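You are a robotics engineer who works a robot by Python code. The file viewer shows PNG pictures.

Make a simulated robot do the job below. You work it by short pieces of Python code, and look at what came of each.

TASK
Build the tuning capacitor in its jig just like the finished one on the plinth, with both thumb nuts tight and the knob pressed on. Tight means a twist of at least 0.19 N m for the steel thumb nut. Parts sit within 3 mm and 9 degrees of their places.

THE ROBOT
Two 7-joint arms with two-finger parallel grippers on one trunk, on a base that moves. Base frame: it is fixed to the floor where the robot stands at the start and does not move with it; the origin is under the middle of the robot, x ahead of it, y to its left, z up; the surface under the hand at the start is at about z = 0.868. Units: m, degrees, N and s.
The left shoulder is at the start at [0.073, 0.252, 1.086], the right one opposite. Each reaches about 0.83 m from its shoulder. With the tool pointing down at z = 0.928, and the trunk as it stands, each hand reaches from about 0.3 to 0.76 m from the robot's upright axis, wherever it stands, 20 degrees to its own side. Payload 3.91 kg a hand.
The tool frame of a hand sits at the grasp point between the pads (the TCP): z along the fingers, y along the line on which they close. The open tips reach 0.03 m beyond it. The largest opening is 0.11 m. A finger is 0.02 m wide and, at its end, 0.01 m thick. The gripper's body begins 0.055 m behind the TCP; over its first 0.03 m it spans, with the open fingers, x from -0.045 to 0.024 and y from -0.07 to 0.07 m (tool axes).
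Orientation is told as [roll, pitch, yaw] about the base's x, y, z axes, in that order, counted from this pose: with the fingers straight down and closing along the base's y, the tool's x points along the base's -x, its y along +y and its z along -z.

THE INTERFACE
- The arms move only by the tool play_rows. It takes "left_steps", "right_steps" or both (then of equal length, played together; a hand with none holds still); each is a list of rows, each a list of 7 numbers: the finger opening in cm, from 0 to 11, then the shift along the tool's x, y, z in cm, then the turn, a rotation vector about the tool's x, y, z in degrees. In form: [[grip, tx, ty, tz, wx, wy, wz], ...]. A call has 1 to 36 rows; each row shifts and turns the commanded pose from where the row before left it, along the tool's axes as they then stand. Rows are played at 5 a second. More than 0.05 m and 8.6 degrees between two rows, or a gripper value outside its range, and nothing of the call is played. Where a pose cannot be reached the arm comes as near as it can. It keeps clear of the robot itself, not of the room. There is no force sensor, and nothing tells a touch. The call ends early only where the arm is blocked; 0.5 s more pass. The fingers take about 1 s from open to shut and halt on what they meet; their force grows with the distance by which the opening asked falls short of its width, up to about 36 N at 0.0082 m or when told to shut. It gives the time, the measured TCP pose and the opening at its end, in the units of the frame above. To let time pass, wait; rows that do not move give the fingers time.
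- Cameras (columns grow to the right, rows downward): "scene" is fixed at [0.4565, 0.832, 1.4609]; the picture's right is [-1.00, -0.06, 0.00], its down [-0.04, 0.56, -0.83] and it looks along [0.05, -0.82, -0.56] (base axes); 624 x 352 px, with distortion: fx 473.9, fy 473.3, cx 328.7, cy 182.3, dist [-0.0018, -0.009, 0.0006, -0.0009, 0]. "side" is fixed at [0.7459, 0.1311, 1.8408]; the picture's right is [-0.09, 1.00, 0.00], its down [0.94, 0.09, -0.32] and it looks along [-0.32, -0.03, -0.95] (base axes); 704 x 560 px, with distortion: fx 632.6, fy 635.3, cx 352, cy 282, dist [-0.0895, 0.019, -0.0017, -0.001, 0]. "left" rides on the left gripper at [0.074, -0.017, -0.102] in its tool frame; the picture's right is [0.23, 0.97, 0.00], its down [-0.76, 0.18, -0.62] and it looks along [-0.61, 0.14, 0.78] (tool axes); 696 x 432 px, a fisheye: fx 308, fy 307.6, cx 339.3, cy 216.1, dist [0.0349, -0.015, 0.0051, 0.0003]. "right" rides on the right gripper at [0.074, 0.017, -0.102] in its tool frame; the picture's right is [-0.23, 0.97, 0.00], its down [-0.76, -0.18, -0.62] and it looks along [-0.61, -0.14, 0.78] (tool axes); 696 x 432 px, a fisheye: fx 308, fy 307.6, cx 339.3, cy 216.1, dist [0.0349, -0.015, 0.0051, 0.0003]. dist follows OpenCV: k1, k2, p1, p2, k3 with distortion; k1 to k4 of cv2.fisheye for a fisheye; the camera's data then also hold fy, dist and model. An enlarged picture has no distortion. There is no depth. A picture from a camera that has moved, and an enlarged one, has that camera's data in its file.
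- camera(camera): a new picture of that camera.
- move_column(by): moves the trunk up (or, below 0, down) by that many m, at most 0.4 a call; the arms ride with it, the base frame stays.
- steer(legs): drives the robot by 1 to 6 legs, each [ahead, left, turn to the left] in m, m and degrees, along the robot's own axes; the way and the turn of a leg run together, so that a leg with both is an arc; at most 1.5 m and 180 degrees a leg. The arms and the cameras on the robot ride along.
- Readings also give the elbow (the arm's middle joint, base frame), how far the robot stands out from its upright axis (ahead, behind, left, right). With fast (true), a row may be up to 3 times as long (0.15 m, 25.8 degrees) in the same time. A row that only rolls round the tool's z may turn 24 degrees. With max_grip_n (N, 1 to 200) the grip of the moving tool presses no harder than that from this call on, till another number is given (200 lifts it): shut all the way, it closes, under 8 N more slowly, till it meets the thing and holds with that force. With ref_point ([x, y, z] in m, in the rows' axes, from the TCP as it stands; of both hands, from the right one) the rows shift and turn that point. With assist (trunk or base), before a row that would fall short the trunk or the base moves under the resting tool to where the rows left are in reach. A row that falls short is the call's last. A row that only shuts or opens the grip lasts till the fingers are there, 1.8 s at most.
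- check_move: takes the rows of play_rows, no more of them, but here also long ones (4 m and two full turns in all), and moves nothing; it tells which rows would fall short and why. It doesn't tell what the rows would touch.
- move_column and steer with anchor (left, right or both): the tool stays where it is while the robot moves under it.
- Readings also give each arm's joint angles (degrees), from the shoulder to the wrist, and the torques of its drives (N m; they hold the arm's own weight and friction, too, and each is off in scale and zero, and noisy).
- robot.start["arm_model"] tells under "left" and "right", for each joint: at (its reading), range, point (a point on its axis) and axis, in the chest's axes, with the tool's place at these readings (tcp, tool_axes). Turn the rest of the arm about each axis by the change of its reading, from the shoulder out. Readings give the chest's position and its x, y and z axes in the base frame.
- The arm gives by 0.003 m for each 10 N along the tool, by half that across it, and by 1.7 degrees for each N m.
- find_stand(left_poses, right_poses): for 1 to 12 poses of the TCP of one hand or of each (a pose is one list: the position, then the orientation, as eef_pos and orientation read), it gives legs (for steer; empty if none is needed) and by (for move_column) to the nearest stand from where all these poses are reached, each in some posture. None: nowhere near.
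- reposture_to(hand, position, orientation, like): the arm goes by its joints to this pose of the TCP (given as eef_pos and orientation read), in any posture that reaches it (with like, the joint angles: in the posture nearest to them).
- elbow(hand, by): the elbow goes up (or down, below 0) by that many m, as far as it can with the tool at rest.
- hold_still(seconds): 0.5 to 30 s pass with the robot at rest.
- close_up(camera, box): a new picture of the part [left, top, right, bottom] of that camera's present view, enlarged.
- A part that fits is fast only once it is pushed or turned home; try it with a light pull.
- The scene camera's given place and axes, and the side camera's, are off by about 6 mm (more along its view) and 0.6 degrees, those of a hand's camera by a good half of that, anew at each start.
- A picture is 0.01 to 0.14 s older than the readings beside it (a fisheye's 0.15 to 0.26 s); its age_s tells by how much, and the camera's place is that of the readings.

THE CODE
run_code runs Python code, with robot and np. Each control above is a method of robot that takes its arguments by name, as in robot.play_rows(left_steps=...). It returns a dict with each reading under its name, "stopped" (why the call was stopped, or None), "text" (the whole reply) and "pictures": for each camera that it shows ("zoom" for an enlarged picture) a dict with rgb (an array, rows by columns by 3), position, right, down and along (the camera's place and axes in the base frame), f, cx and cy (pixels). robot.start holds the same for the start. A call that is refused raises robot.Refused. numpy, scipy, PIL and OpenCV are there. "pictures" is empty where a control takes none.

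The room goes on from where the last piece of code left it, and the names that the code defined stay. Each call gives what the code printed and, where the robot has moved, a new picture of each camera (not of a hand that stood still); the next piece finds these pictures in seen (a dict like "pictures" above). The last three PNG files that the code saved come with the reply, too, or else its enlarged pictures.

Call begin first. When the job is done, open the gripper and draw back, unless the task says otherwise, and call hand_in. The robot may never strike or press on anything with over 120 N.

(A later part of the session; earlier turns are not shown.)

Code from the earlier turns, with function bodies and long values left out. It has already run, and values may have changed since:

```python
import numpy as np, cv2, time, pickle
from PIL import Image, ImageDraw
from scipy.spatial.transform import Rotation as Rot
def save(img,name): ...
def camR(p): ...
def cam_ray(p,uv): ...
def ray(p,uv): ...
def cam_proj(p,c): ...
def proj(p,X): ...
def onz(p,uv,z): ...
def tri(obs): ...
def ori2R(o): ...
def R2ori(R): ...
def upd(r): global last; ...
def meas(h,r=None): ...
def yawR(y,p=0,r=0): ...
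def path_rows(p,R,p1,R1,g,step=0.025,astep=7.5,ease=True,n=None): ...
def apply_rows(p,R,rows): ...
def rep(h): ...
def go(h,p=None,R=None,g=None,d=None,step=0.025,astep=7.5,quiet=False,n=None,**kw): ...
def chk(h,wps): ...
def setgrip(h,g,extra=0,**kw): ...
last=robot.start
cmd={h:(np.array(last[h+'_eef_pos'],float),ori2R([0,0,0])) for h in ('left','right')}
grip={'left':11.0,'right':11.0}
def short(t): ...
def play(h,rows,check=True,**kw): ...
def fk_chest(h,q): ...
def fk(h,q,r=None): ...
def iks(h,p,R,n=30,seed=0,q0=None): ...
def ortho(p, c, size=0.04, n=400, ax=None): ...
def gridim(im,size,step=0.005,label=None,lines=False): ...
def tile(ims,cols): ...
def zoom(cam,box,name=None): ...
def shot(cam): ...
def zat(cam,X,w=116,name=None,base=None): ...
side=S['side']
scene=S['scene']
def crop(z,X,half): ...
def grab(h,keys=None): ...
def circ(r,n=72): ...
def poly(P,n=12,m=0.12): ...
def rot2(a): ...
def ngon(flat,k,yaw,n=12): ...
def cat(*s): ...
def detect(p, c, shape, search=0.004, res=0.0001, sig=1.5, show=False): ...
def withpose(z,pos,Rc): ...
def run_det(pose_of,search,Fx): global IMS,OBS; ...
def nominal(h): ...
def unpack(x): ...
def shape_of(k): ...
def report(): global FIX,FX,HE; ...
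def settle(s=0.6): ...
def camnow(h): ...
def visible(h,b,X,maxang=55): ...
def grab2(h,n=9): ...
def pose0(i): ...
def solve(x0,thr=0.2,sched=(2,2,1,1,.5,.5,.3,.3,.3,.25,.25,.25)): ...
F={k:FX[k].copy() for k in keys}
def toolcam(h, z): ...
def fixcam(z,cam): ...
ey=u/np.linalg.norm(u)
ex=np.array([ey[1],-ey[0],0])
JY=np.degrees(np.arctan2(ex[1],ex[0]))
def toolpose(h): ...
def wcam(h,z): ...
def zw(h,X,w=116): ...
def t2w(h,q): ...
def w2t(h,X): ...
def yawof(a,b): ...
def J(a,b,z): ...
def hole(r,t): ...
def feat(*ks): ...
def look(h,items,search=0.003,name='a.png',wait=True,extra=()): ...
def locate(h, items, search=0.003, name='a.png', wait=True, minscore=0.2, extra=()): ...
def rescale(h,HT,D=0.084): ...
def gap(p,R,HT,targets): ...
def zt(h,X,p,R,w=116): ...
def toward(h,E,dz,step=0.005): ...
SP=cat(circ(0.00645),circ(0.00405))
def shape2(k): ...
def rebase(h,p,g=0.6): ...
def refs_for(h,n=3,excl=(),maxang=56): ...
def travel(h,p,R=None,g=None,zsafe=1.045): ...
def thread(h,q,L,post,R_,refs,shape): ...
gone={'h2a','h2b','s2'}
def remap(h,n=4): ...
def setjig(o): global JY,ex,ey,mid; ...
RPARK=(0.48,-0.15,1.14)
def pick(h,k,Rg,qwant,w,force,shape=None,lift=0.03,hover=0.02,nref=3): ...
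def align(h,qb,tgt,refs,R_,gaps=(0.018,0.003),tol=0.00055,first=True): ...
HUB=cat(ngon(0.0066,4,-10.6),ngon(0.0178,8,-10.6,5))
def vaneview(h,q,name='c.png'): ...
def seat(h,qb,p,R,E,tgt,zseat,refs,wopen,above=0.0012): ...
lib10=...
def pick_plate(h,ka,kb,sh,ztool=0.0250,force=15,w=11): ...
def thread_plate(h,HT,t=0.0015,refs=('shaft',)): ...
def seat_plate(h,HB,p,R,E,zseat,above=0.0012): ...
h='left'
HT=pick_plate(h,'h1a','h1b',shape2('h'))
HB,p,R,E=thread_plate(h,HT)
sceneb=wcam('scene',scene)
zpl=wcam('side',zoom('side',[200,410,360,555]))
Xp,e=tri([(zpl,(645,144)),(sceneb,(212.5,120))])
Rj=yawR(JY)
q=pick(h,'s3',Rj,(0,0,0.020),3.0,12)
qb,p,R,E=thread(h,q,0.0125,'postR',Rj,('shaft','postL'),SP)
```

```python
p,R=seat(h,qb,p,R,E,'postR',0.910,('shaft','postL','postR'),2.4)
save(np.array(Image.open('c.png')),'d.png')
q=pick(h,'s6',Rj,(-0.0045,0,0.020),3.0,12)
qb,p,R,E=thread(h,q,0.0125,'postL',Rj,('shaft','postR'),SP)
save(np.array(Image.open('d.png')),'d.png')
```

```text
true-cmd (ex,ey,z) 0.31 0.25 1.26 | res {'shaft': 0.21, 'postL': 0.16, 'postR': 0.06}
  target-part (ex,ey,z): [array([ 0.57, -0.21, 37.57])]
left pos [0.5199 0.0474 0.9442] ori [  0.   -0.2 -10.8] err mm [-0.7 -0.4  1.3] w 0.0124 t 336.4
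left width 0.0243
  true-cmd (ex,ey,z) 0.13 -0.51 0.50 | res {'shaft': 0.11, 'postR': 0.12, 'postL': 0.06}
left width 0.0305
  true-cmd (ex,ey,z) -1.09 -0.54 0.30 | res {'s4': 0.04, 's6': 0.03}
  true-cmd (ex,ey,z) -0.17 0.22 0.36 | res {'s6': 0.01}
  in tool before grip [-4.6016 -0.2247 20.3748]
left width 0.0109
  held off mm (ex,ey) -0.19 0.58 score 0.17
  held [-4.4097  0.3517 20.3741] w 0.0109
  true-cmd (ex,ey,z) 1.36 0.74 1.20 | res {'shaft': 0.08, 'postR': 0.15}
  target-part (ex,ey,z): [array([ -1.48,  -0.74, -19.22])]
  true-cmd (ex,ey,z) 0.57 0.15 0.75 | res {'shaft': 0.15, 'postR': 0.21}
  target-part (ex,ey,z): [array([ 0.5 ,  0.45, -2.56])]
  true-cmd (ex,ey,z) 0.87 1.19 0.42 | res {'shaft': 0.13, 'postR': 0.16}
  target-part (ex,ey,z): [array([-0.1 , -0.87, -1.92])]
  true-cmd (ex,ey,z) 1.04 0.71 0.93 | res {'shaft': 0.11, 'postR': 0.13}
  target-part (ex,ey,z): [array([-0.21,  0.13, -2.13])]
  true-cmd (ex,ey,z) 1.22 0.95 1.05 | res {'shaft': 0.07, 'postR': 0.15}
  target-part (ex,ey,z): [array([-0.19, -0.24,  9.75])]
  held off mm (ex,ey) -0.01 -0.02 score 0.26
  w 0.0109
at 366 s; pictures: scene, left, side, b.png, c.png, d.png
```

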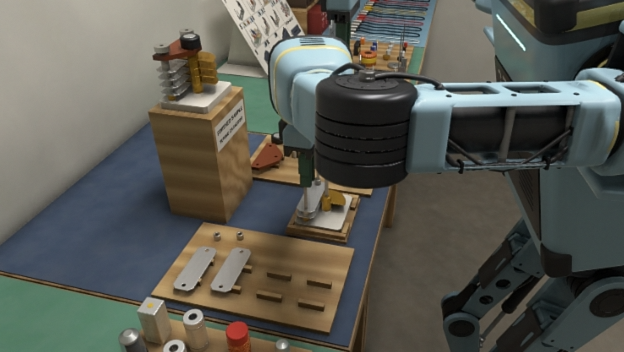

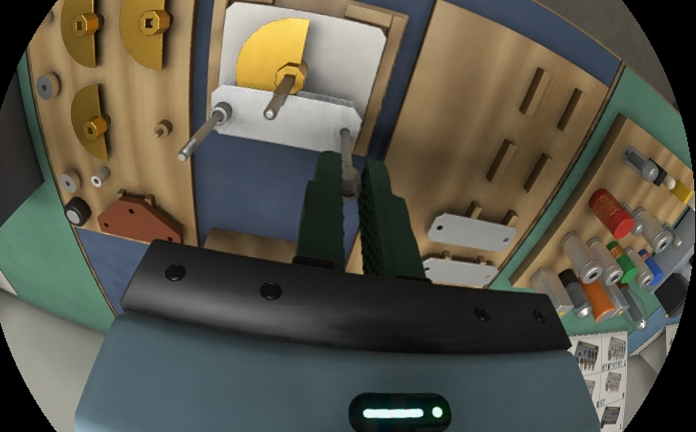

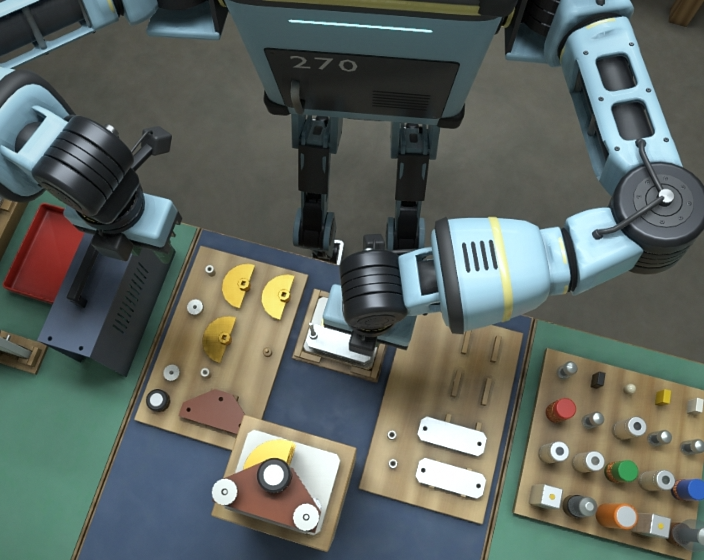

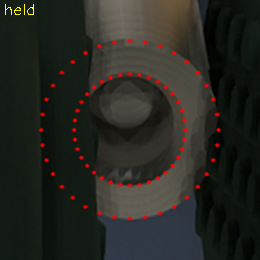

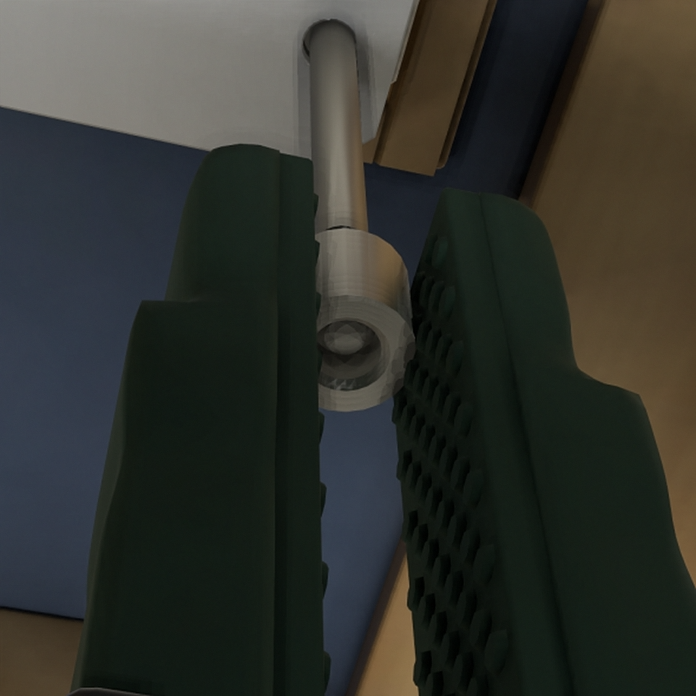

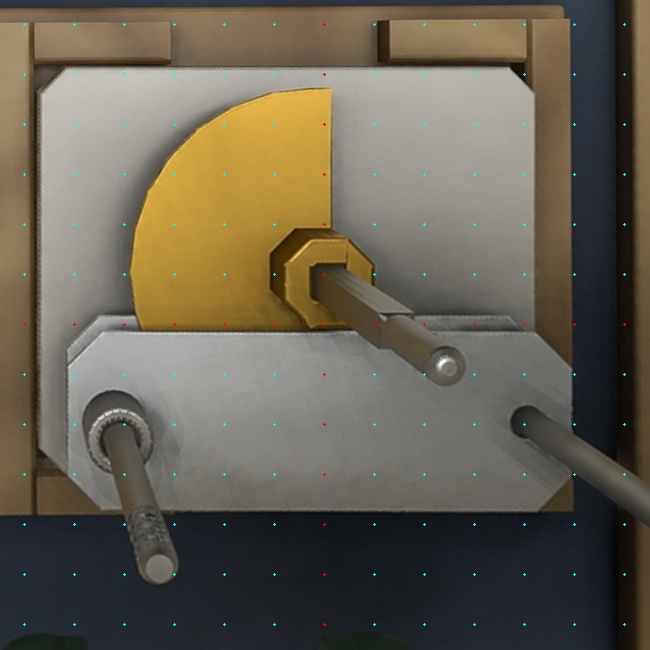

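```python
p,R=seat(h,qb,p,R,E,'postL',0.910,('shaft','postR','postL'),2.4)
dimg=np.array(Image.open('c.png'))
go(h,J(0,0,1.05),quiet=True); settle(); setjig(remap(h)); F['shaftTop']=F['shaft']+[0,0,0.0012]
go('left',(0.47,0.36,1.2),yawR(0),quiet=True)
def vane_in(h,k,refs):
    q=pick(h,k,yawR(-10.6),(0,0,0.0205),3.4,20,shape=HUB)
    vaneview(h,q,'e.png')
    R_=yawR(JY); qb=q+[0,0,0.014]
    travel(h,F['shaftTop']+[0,0,0.035]-R_@qb,R_)
    p,R,E=align(h,qb,F['shaftTop'],refs,R_,tol=0.00045)
    toward(h,[E[0]*0.5],-0.0145,0.002)
    p,R=locate(h,feat(*refs),minscore=0.18); E=gap(p,R,[qb],[F['shaftTop']])
    o=look(h,{'held':(t2w(h,q),HUB)},search=0.002,name='b.png',wait=False)
    if np.linalg.norm(o['held']-t2w(h,q))>0.0005 or (p-cmd[h][0])[2]>0.003: raise RuntimeError('not entered')
    toward(h,[E[0]*0.7],-0.014,0.002)
    p,R=locate(h,feat(*refs),minscore=0.18); E=gap(p,R,[qb],[F['shaftTop']])
    o=look(h,{'held':(t2w(h,q),HUB)},search=0.002,name=None,wait=False)
    save(zw(h,t2w(h,q),200)['rgb'],'c.png')
    return q,qb,p,R,E
h='right'
q,qb,p,R,E=vane_in(h,'v2',('postL','v1'))
save(np.array(Image.open('e.png')),'e.png'); save(dimg,'d.png')
```

```text
true-cmd (ex,ey,z) 1.43 0.80 1.38 | res {'shaft': 0.14, 'postR': 0.04, 'postL': 0.23}
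  target-part (ex,ey,z): [array([-0.3 ,  0.02, 37.77])]
left pos [0.5318 0.131  0.9435] ori [  0.   -0.2 -10.8] err mm [0.8 0.7 0.8] w 0.0109 t 370.7
left width 0.0238
  true-cmd (ex,ey,z) 1.91 1.01 1.48 | res {'shaft': 0.17, 'postR': 0.08, 'postL': 0.27}
  true-cmd (ex,ey,z) -0.77 -0.78 0.48 | res {'v3': 0.05, 'n1': 0.06, 'bS': 0.05, 'h3a': 0.04}
   postR [-0.45  0.27] 0.41
   postL [-0.28  0.31] 0.28
   shaft [-0.2   0.29] 0.33
  jig yaw -10.715125181030817
jig yaw -10.697632856582626
right width 0.0336
  true-cmd (ex,ey,z) 0.32 -0.30 -0.62 | res {'v1': 0.15, 'l1': 0.03, 'v2': 0.15}
  true-cmd (ex,ey,z) 0.79 0.41 0.16 | res {'v1': 0.18, 'l1': 0.07, 'v2': 0.12}
  in tool before grip [ 0.7982 -0.4351 20.6589]
right width 0.0176
  held off mm (ex,ey) 0.18 0.43 score 0.41
  held [ 0.6169 -0.0028 20.6597] w 0.0176
  true-cmd (ex,ey,z) -0.14 -0.43 0.14 | res {'postL': 0.08, 'v1': 0.06}
  target-part (ex,ey,z): [array([  0.08,   0.45, -18.14])]
  true-cmd (ex,ey,z) -0.11 0.24 0.23 | res {'postL': 0.07, 'v1': 0.04}
  target-part (ex,ey,z): [array([ 0.  , -0.59, -3.09])]
  true-cmd (ex,ey,z) -0.00 0.54 0.62 | res {'postL': 0.07, 'v1': 0.05}
  target-part (ex,ey,z): [array([-0.11, -0.53, -3.18])]
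  true-cmd (ex,ey,z) -0.10 0.86 -0.08 | res {'postL': 0.03, 'v1': 0.01}
  target-part (ex,ey,z): [array([ 0.04, -0.55, -2.18])]
  true-cmd (ex,ey,z) 0.15 0.33 -0.04 | res {'postL': 0.01, 'v1': 0.03}
  target-part (ex,ey,z): [array([-0.24,  0.33, -1.92])]
  true-cmd (ex,ey,z) 0.46 0.44 0.01 | res {'postL': 0.01, 'v1': 0.05}
  target-part (ex,ey,z): [array([-0.43,  0.06, 12.54])]
  held off mm (ex,ey) -0.01 0.01 score 0.43
  true-cmd (ex,ey,z) 0.59 0.30 0.19 | res {'postL': 0.04, 'v1': 0.06}
  target-part (ex,ey,z): [array([-0.25,  0.16, 26.35])]
  held off mm (ex,ey) -0.05 0.02 score 0.29
at 406 s; pictures: scene, right, left, side, c.png, e.png, d.png
```

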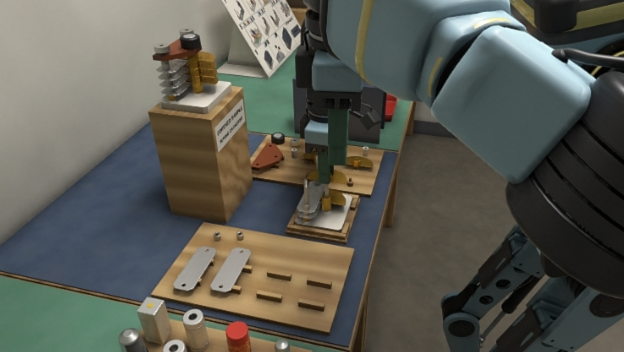

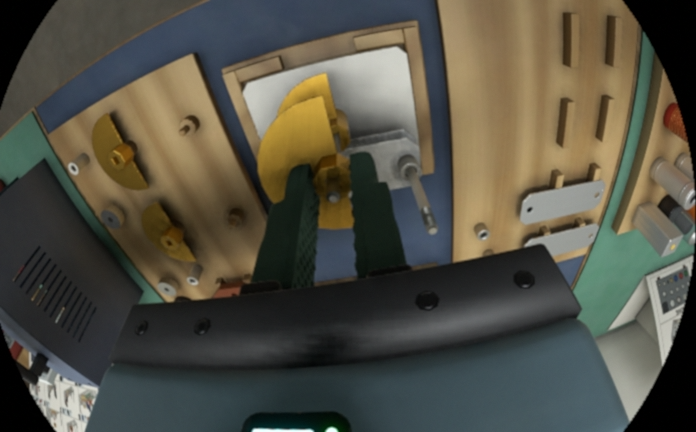

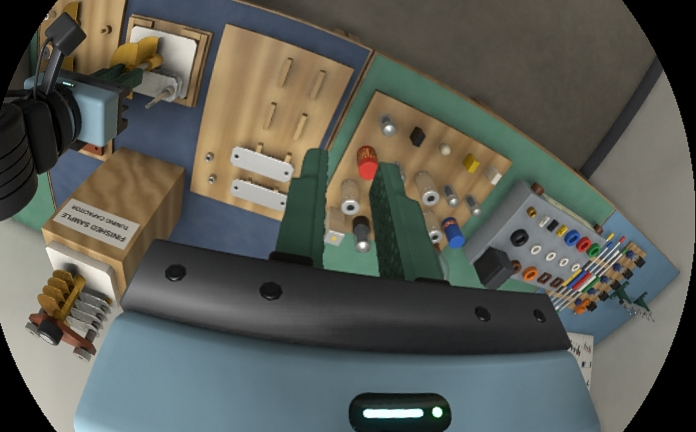

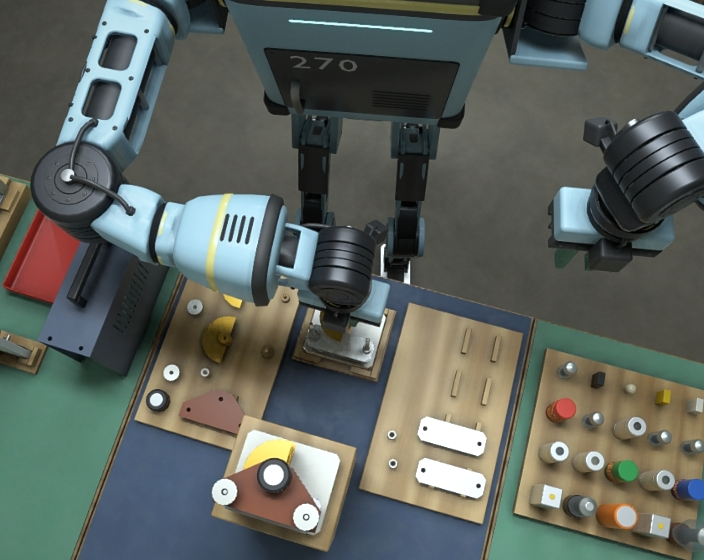

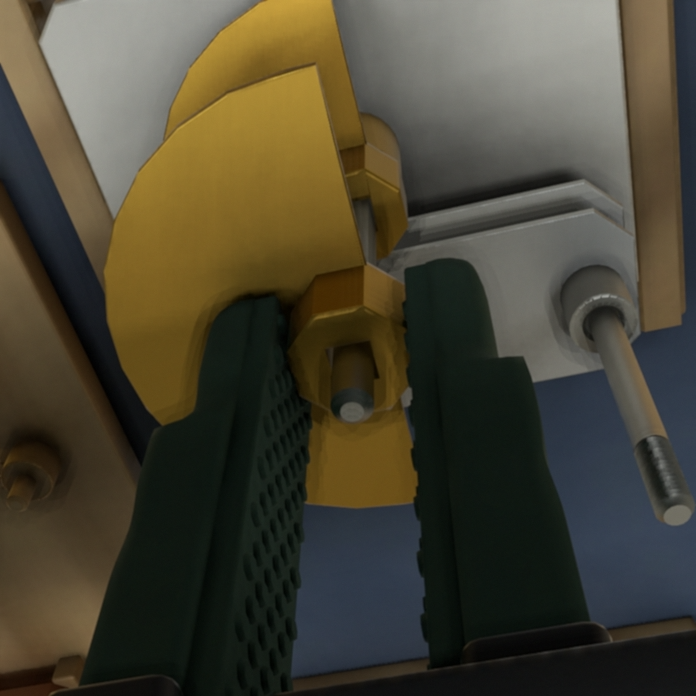

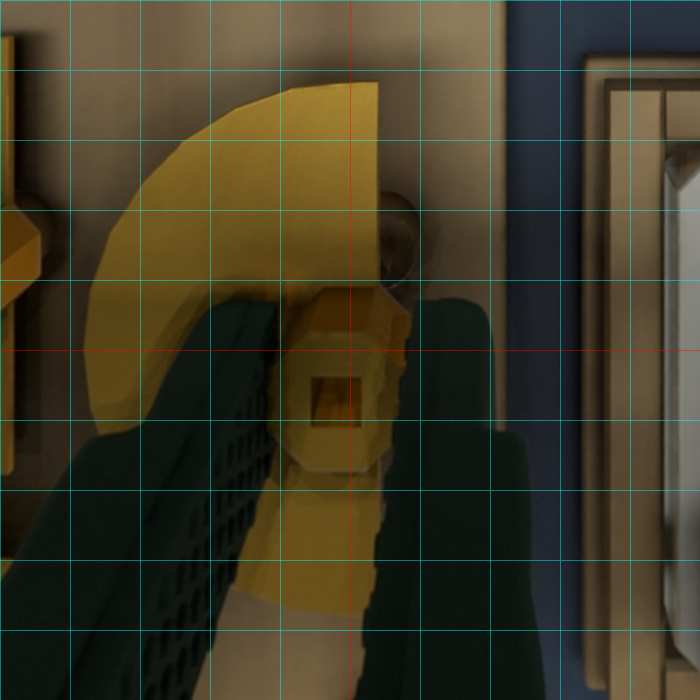

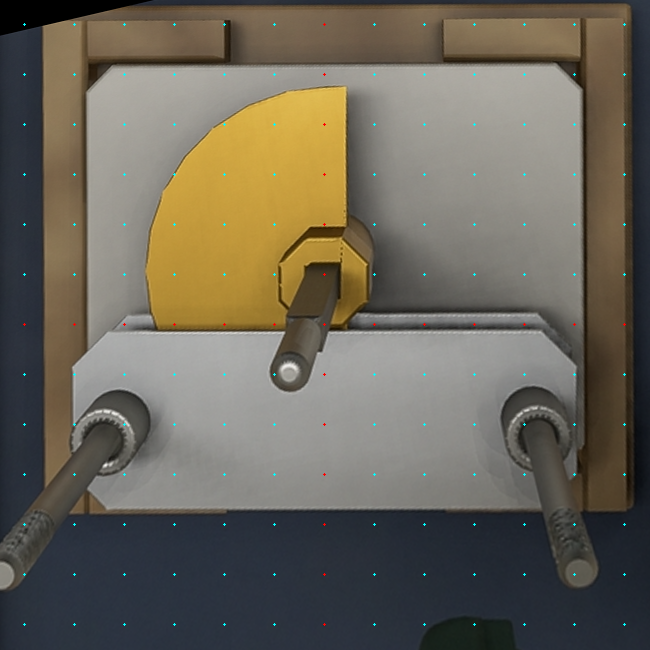

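```python
p,R=seat(h,qb,p,R,E,'shaftTop',0.9152,('postL','v1'),3.0)
dimg=np.array(Image.open('c.png'))
go('right',RPARK,yawR(-10),quiet=True)
h='left'; go(h,(0.56,0.30,1.08),yawR(-10),quiet=True)
HT=pick_plate(h,'h3a','h3b',shape2('h'))
HB,p,R,E=thread_plate(h,HT)
save(dimg,'d.png')
```

```text
true-cmd (ex,ey,z) 0.67 -0.07 -0.47 | res {'postL': 0.01, 'v1': 0.01}
  target-part (ex,ey,z): [array([-0.27,  0.42, 44.49])]
right pos [0.5    0.0948 0.9503] ori [  0.   -0.1 -10.9] err mm [ 0.3  0.2 -1.2] w 0.0176 t 410.5
right width 0.0296
  true-cmd (ex,ey,z) 1.36 -0.18 -0.34 | res {'shaft': 0.06, 'postL': 0.05}
left width 0.1103
  true-cmd (ex,ey,z) -1.54 -0.26 -0.12 | res {'h3a': 0.1, 'h3b': 0.11}
  true-cmd (ex,ey,z) 1.42 0.04 -0.81 | res {'h3a': 0.1, 'h3b': 0.08}
  in tool before grip [array([  1.4975, -41.9188,  24.2125]), array([ 1.3394, 41.9385, 24.172 ])]
left width 0.1016
  a off mm (ex,ey) -0.22 -0.01 score 0.32
  b off mm (ex,ey) -0.02 -0.01 score 0.35
  held [array([  1.5872, -41.9564,  24.4287]), array([ 1.2327, 42.0429, 24.3885])] 0.1016
  true-cmd (ex,ey,z) 1.82 -0.66 -0.41 | res {'v3': 0.12, 'n1': 0.05, 'n2': 0.26, 'knob': 0.26}
   postR [-0.7   0.18] 0.38
   postL [-0.29  0.19] 0.24
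   shaft [-0.46  0.23] 0.31
  jig yaw -10.880437878939507
jig yaw -10.85379976400559
  true-cmd (ex,ey,z) 0.60 0.53 -0.06 | res {'shaft': 0.02}
  target-part (ex,ey,z): [array([ -0.8 ,  -0.48, -16.  ]), array([ -0.49,  -0.48, -15.93])]
  true-cmd (ex,ey,z) 1.13 -0.08 -0.35 | res {'shaft': 0.04}
  target-part (ex,ey,z): [array([-0.81,  0.51, -2.75]), array([-0.5 ,  0.51, -2.67])]
  true-cmd (ex,ey,z) 1.58 -0.32 -0.13 | res {'shaft': 0.05}
  target-part (ex,ey,z): [array([-0.87,  0.45, -2.67]), array([-0.56,  0.45, -2.59])]
  true-cmd (ex,ey,z) 0.90 -0.08 0.51 | res {'shaft': 0.05}
  target-part (ex,ey,z): [array([ 0.23, -0.06, -3.  ]), array([ 0.54, -0.06, -2.92])]
  true-cmd (ex,ey,z) 1.11 0.51 0.05 | res {'shaft': 0.19, 'postR': 0.2, 'postL': 0.04}
  target-part (ex,ey,z): [array([-0.08, -0.63,  6.46]), array([ 0.16, -0.63,  6.52])]
at 444 s; pictures: scene, right, left, side, a.png, c.png, d.png
```

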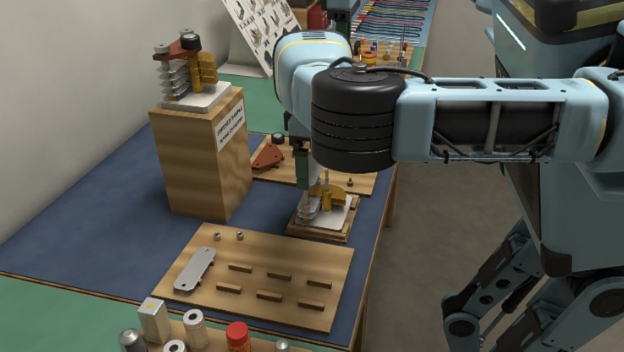

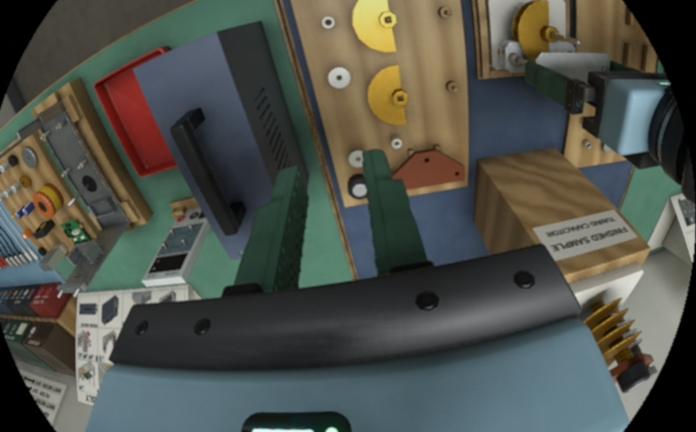

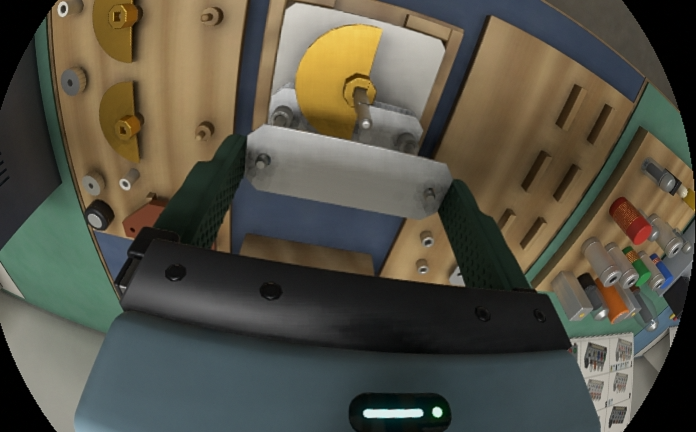

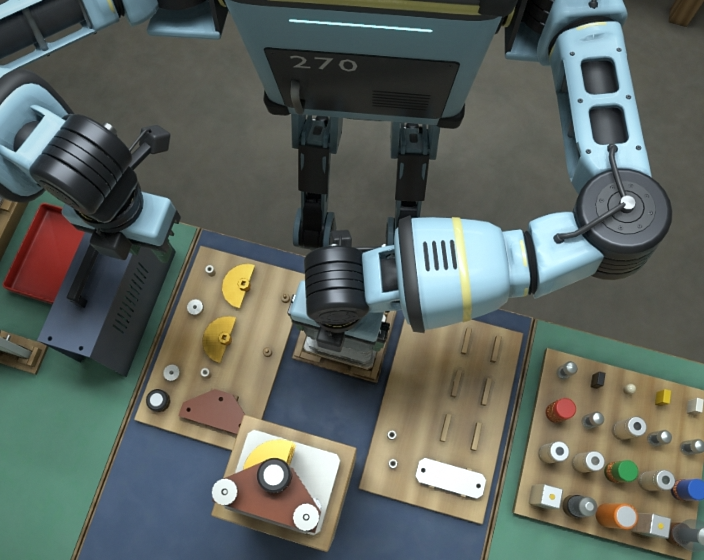

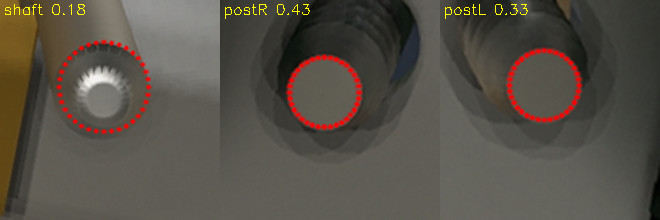

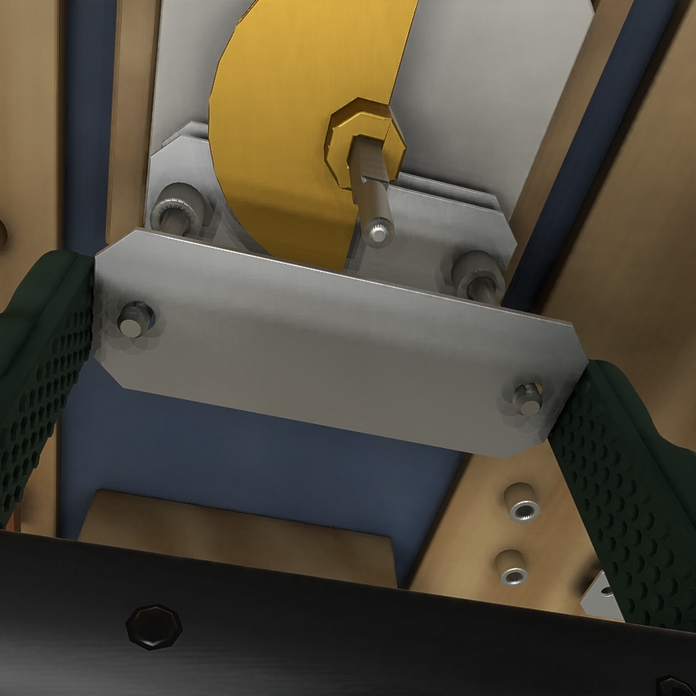

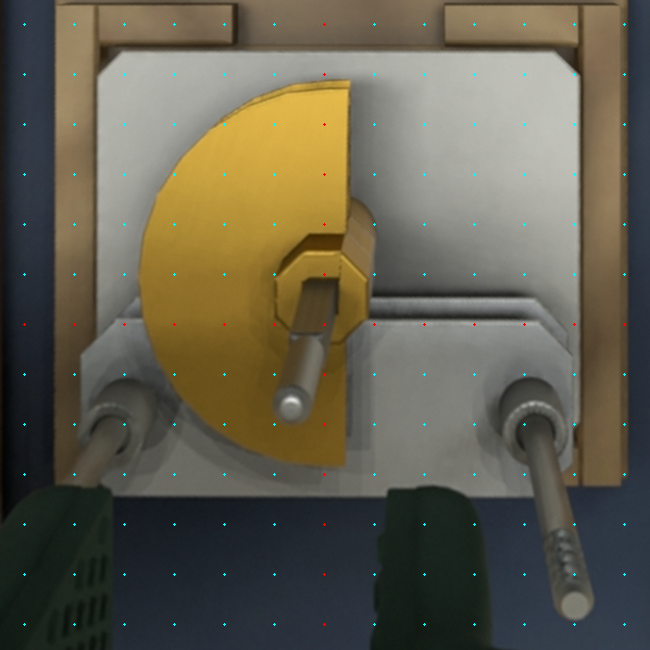

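```python
p,R=seat_plate(h,HB,p,R,E,0.9225)
PC=np.array([0.694,0.129,0]); pex=np.array([np.cos(np.radians(-10.4)),np.sin(np.radians(-10.4)),0]); pey=np.array([-pex[1],pex[0],0])
def boxdist(P,o,lo,hi):
    Q=np.c_[(P-o)@pex,(P-o)@pey,P[:,2]]; return np.linalg.norm(np.maximum(0,np.maximum(np.array(lo)-Q,Q-np.array(hi))),axis=1)
def handpts(h,w):
    P=[]
    for x in np.linspace(-.024,.024,4):
        for y in np.linspace(-.07,.07,12):
            for z in(-.055,-.085,-.115): P.append((x,y,z,0))
    for y in(-.02,0,.02):
        for z in(-.055,-.085,-.115): P.append((-.045,y,z,0))
    for x in(-.01,.01):
        for s in(-1,1):
            for y,z in((.01,.03),(.018,0),(.022,-.05)): P.append((x,s*(w/2+y),z,0))
    P.append((.074,.017 if h=='right' else -.017,-.102,.03)); P+= [(0,0,-.13,.05),(0,0,-.19,.068)]
    return np.array(P)
BOXO=np.array([0.3886-0.008,-0.192-0.008,0])
def clear(h,p,R,w=0.03):
    H=handpts(h,w); P=p+H[:,:3]@R.T
    d1=np.minimum(boxdist(P,PC,(0,-0.14,0.8),(0.119,0,1.088)),boxdist(P,PC,(0.005,-0.13,1.0),(0.115,-0.012,1.21)))-H[:,3]
    d2=np.minimum(boxdist(P,BOXO,(0,-0.09,0.8),(0.23,0,1.02)),boxdist(P,BOXO,(0.05,-0.055,0.8),(0.18,-0.03,1.055)))-H[:,3]
    return round(d1.min()*1000),round(d2.min()*1000)
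def tiltR(yaw,pitch): return Rot.from_euler('z',yaw,degrees=True).as_matrix()@ori2R([0,pitch,0])
for k in('s4','s5'):
    for yw,pt in((-10,0),(-25,0),(-10,-15),(-10,-22),(-25,-15),(-30,-20)):
        R_=tiltR(yw,pt); print(k,yw,pt,[clear('left',F[k]-R_@[0,0,0.02]+[0,0,dz],R_)[0] for dz in(0,0.05,0.14)])
```

```text
true-cmd (ex,ey,z) 0.71 -0.06 -0.42 | res {'shaft': 0.21, 'postR': 0.03, 'postL': 0.26}
  target-part (ex,ey,z): [array([ 0.41,  0.22, 30.81]), array([ 0.5 ,  0.22, 30.58])]
left pos [0.5294 0.0887 0.949 ] ori [  0.2   0.1 -10.5] err mm [ 0.8 -0.2 -1. ] w 0.1015 t 448.8
left width 0.1099
  true-cmd (ex,ey,z) 1.48 -0.09 0.75 | res {'shaft': 0.13, 'postR': 0.02, 'postL': 0.16}
s4 -10 0 [-4, 8, 11]
s4 -25 0 [-4, 8, 11]
s4 -10 -15 [33, 33, 37]
s4 -10 -22 [39, 39, 39]
s4 -25 -15 [34, 34, 38]
s4 -30 -20 [43, 43, 46]
s5 -10 0 [-13, 0, 0]
s5 -25 0 [-13, 0, 3]
s5 -10 -15 [3, 3, 8]
s5 -10 -22 [13, 13, 18]
s5 -25 -15 [18, 18, 22]
s5 -30 -20 [27, 27, 27]
at 452 s; pictures: scene, left, side, b.png, a.png, c.png
```

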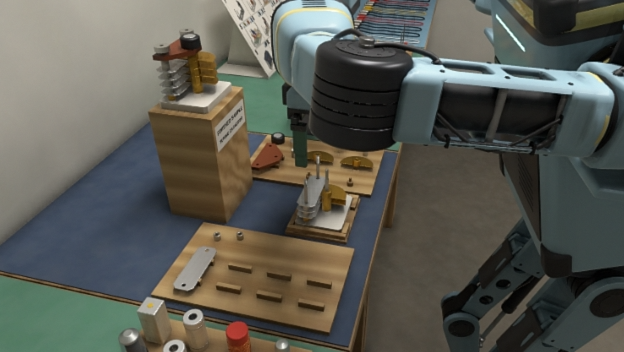

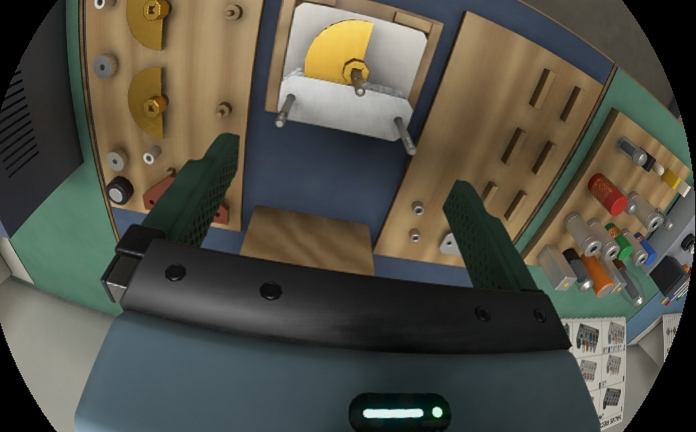

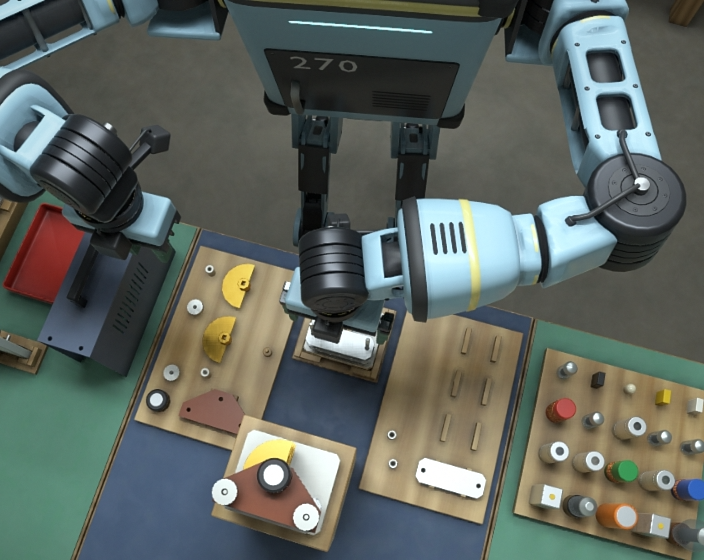

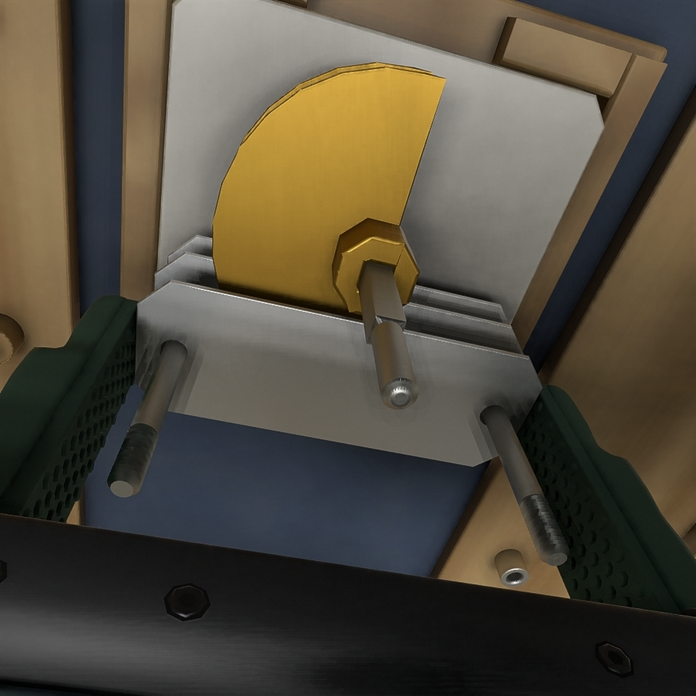

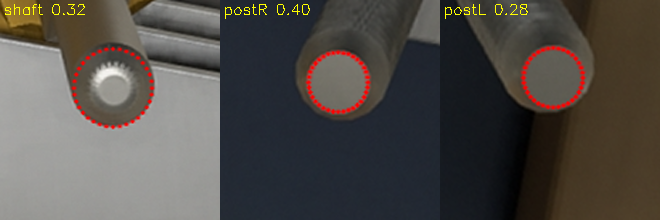

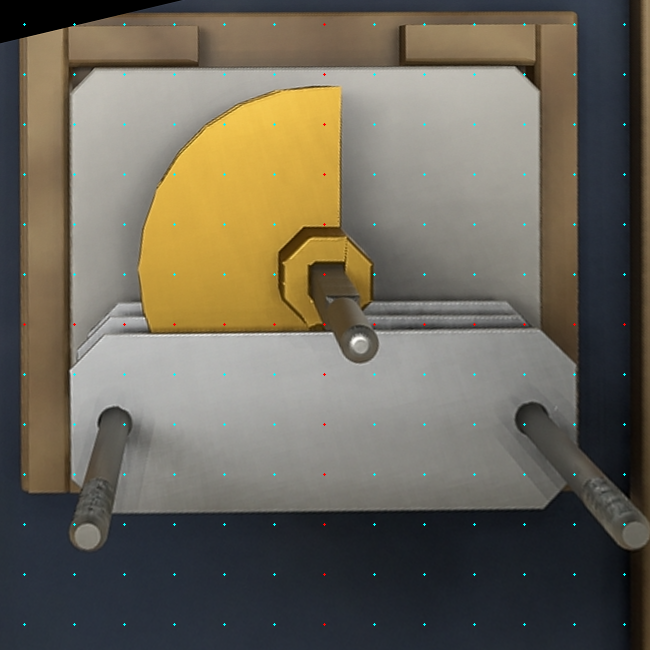

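```python
def go(h,p=None,R=None,g=None,d=None,step=0.025,astep=7.5,quiet=False,n=None,margin=8,**kw):
    p0,R0_=cmd[h]
    p=p0.copy() if p is None else np.array(p,float)
    if d is not None: p=p+np.array(d,float)
    if R is None: R=R0_
    rows=path_rows(p0,R0_,p,R,grip[h] if g is None else g,step,astep,n=n)
    pp,RR=p0,R0_
    for row in rows:
        pp,RR=apply_rows(pp,RR,[row]); c=clear(h,pp,RR,last[h+'_grip_width'])
        if min(c)<margin: raise RuntimeError('clearance %s at %s'%(c,pp))
    r=play(h,rows,**kw)
    if not quiet: rep(h)
    return r
Rt=tiltR(-14,-13)
go(h,(0.58,0.21,1.045),Rt)
q=pick(h,'s4',Rt,(0,0,0.0213),3.0,12)
save(zw(h,t2w(h,q),160)['rgb'],'c.png')
```

```text
left pos [0.5795 0.2095 1.0437] ori [  0.1 -13.2 -14.3] err mm [-0.5 -0.5 -1.3] w 0.1099 t 454.5
left width 0.0302
  true-cmd (ex,ey,z) -0.42 -0.04 -0.32 | res {'s5': 0.07, 'bL': 0.11, 's4': 0.07}
  true-cmd (ex,ey,z) -0.54 0.65 -0.73 | res {'h4b': 0.23, 's5': 0.22, 'bL': 0.18, 's4': 0.22}
  in tool before grip [-0.686  -0.6284 20.7155]
left width 0.0123
  held off mm (ex,ey) 0.25 0.68 score 0.36
  held [-0.9259  0.0664 20.7629] w 0.0123
at 466 s; pictures: scene, left, side, a.png, b.png, c.png
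```

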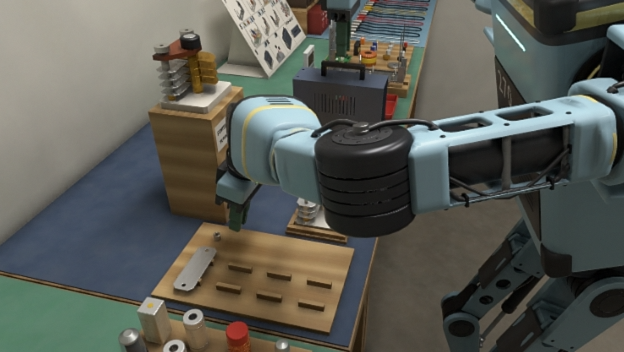

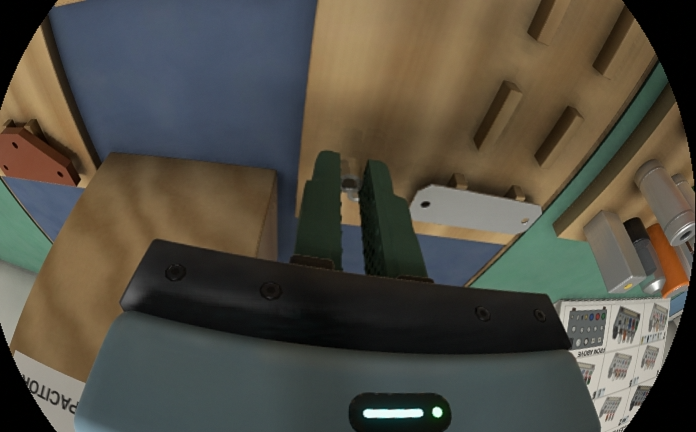

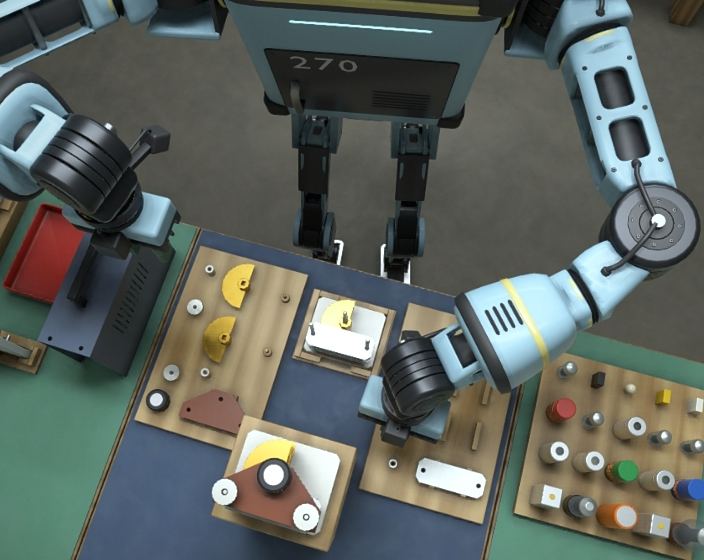

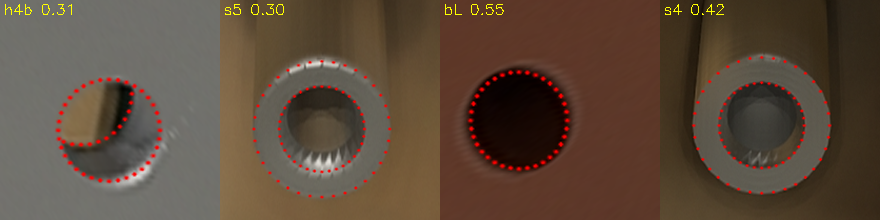

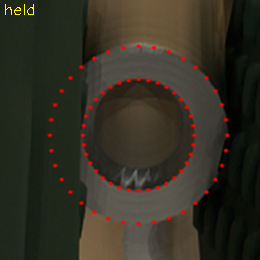

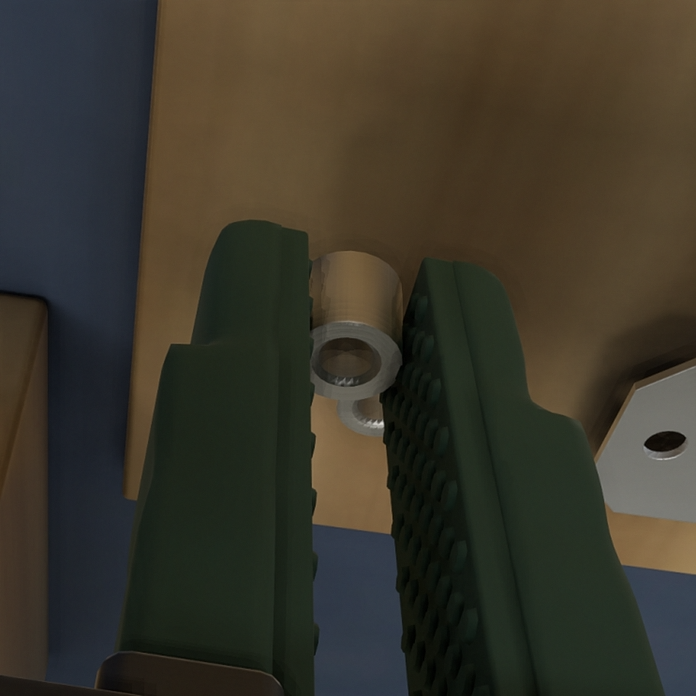

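```python
Rt=tiltR(JY,-13)
travel(h,(0.58,0.18,1.045),Rt)
qb,p,R,E=thread(h,q,0.0125,'postR',Rt,('shaft','postL'),SP)
```

```text
true-cmd (ex,ey,z) 0.31 -0.05 -0.32 | res {'shaft': 0.18, 'postL': 0.21}
  target-part (ex,ey,z): [array([ -0.31,   0.05, -17.68])]
  true-cmd (ex,ey,z) 0.43 0.44 -0.40 | res {'shaft': 0.23, 'postL': 0.23}
  target-part (ex,ey,z): [array([-0.17, -0.48, -2.92])]
  true-cmd (ex,ey,z) 1.36 0.44 -0.01 | res {'shaft': 0.22, 'postL': 0.23}
  target-part (ex,ey,z): [array([-0.94, -0.01,  8.69])]
  held off mm (ex,ey) -0.01 -0.02 score 0.38
  w 0.0123
at 478 s; pictures: scene, left, side, a.png, b.png, c.png
```

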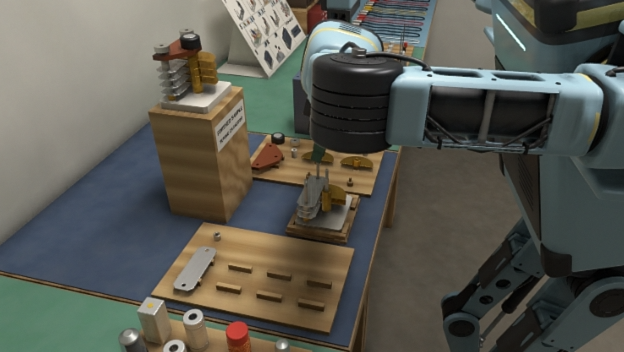

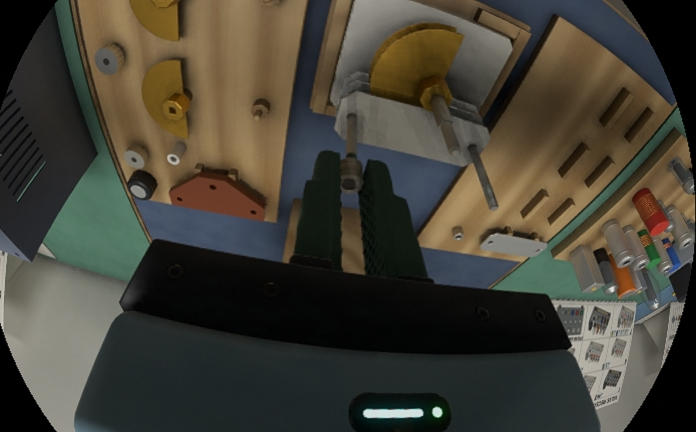

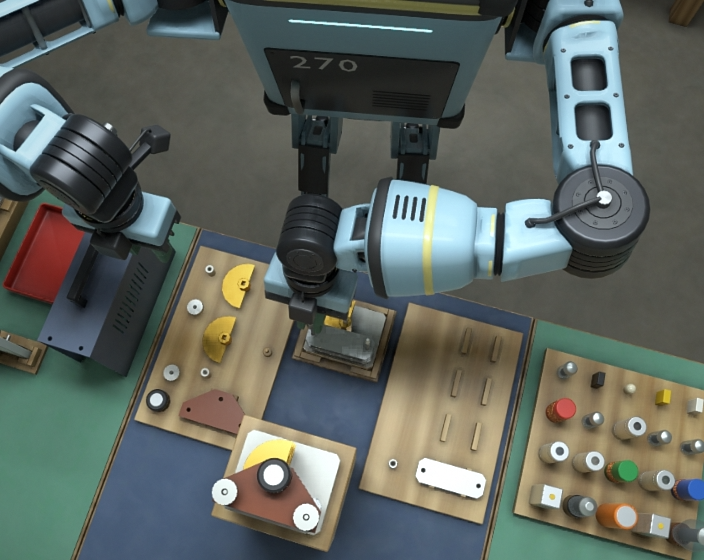

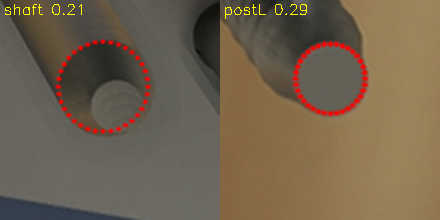

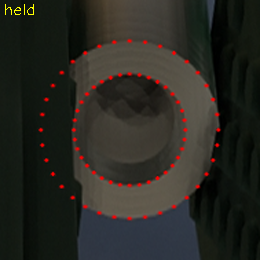

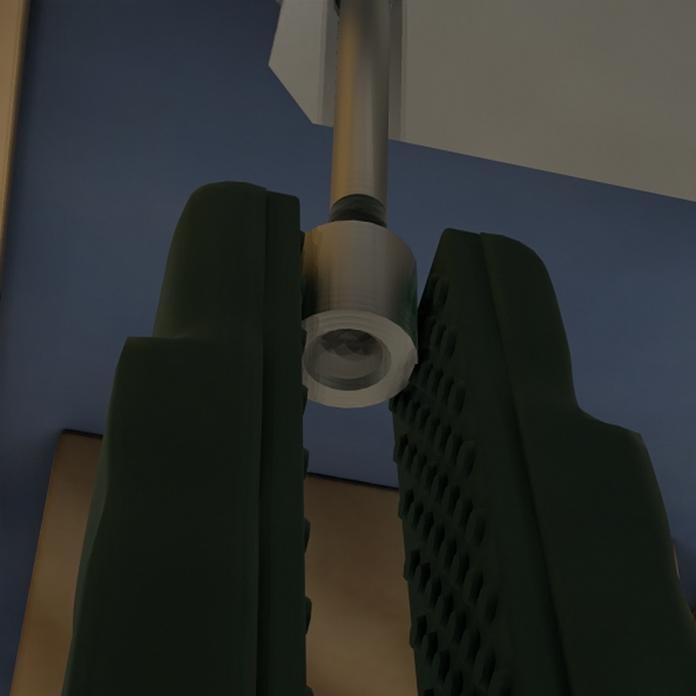

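```python
p,R=seat(h,qb,p,R,E,'postR',0.924,('shaft','postL','postR'),2.4)
dimg=np.array(Image.open('c.png'))
Rt=tiltR(-28,-16)
go(h,(0.58,0.21,1.045),Rt)
T=F['s5']-Rt@np.array([0,0,0.0218]); chk(h,[(np.r_[T[:2],1.045],Rt),(T,Rt)])
q=pick(h,'s5',Rt,(0,0,0.0218),3.0,12)
save(dimg,'d.png')
```

```text
true-cmd (ex,ey,z) 0.65 0.32 0.87 | res {'shaft': 0.26, 'postL': 0.25, 'postR': 0.14}
  target-part (ex,ey,z): [array([ 0.25,  0.11, 29.71])]
left pos [0.5139 0.0489 0.9565] ori [  0.  -13.1 -10.7] err mm [ 0.   0.2 -0.4] w 0.0123 t 482.8
left width 0.0245
  true-cmd (ex,ey,z) 0.54 -0.06 0.41 | res {'postR': 0.11, 'postL': 0.16}
left pos [0.5801 0.2121 1.0444] ori [  0.  -16.3 -28.2] err mm [ 0.1  2.1 -0.6] w 0.0245 t 488.3
every row is in reach
left width 0.0304
  true-cmd (ex,ey,z) -0.20 1.09 -0.63 | res {'h4a': 0.09, 'h4b': 0.12, 'bL': 0.07, 's5': 0.31}
  true-cmd (ex,ey,z) -0.28 -1.24 -0.01 | res {'h4a': 0.22, 'bL': 0.04, 's5': 0.28}
  in tool before grip [ 0.2101  1.2747 21.7616]
left width 0.0108
  held off mm (ex,ey) 0.10 -1.29 score 0.32
  held [-0.2499  0.0722 21.8961] w 0.0108
at 500 s; pictures: scene, left, side, a.png, b.png, d.png
```

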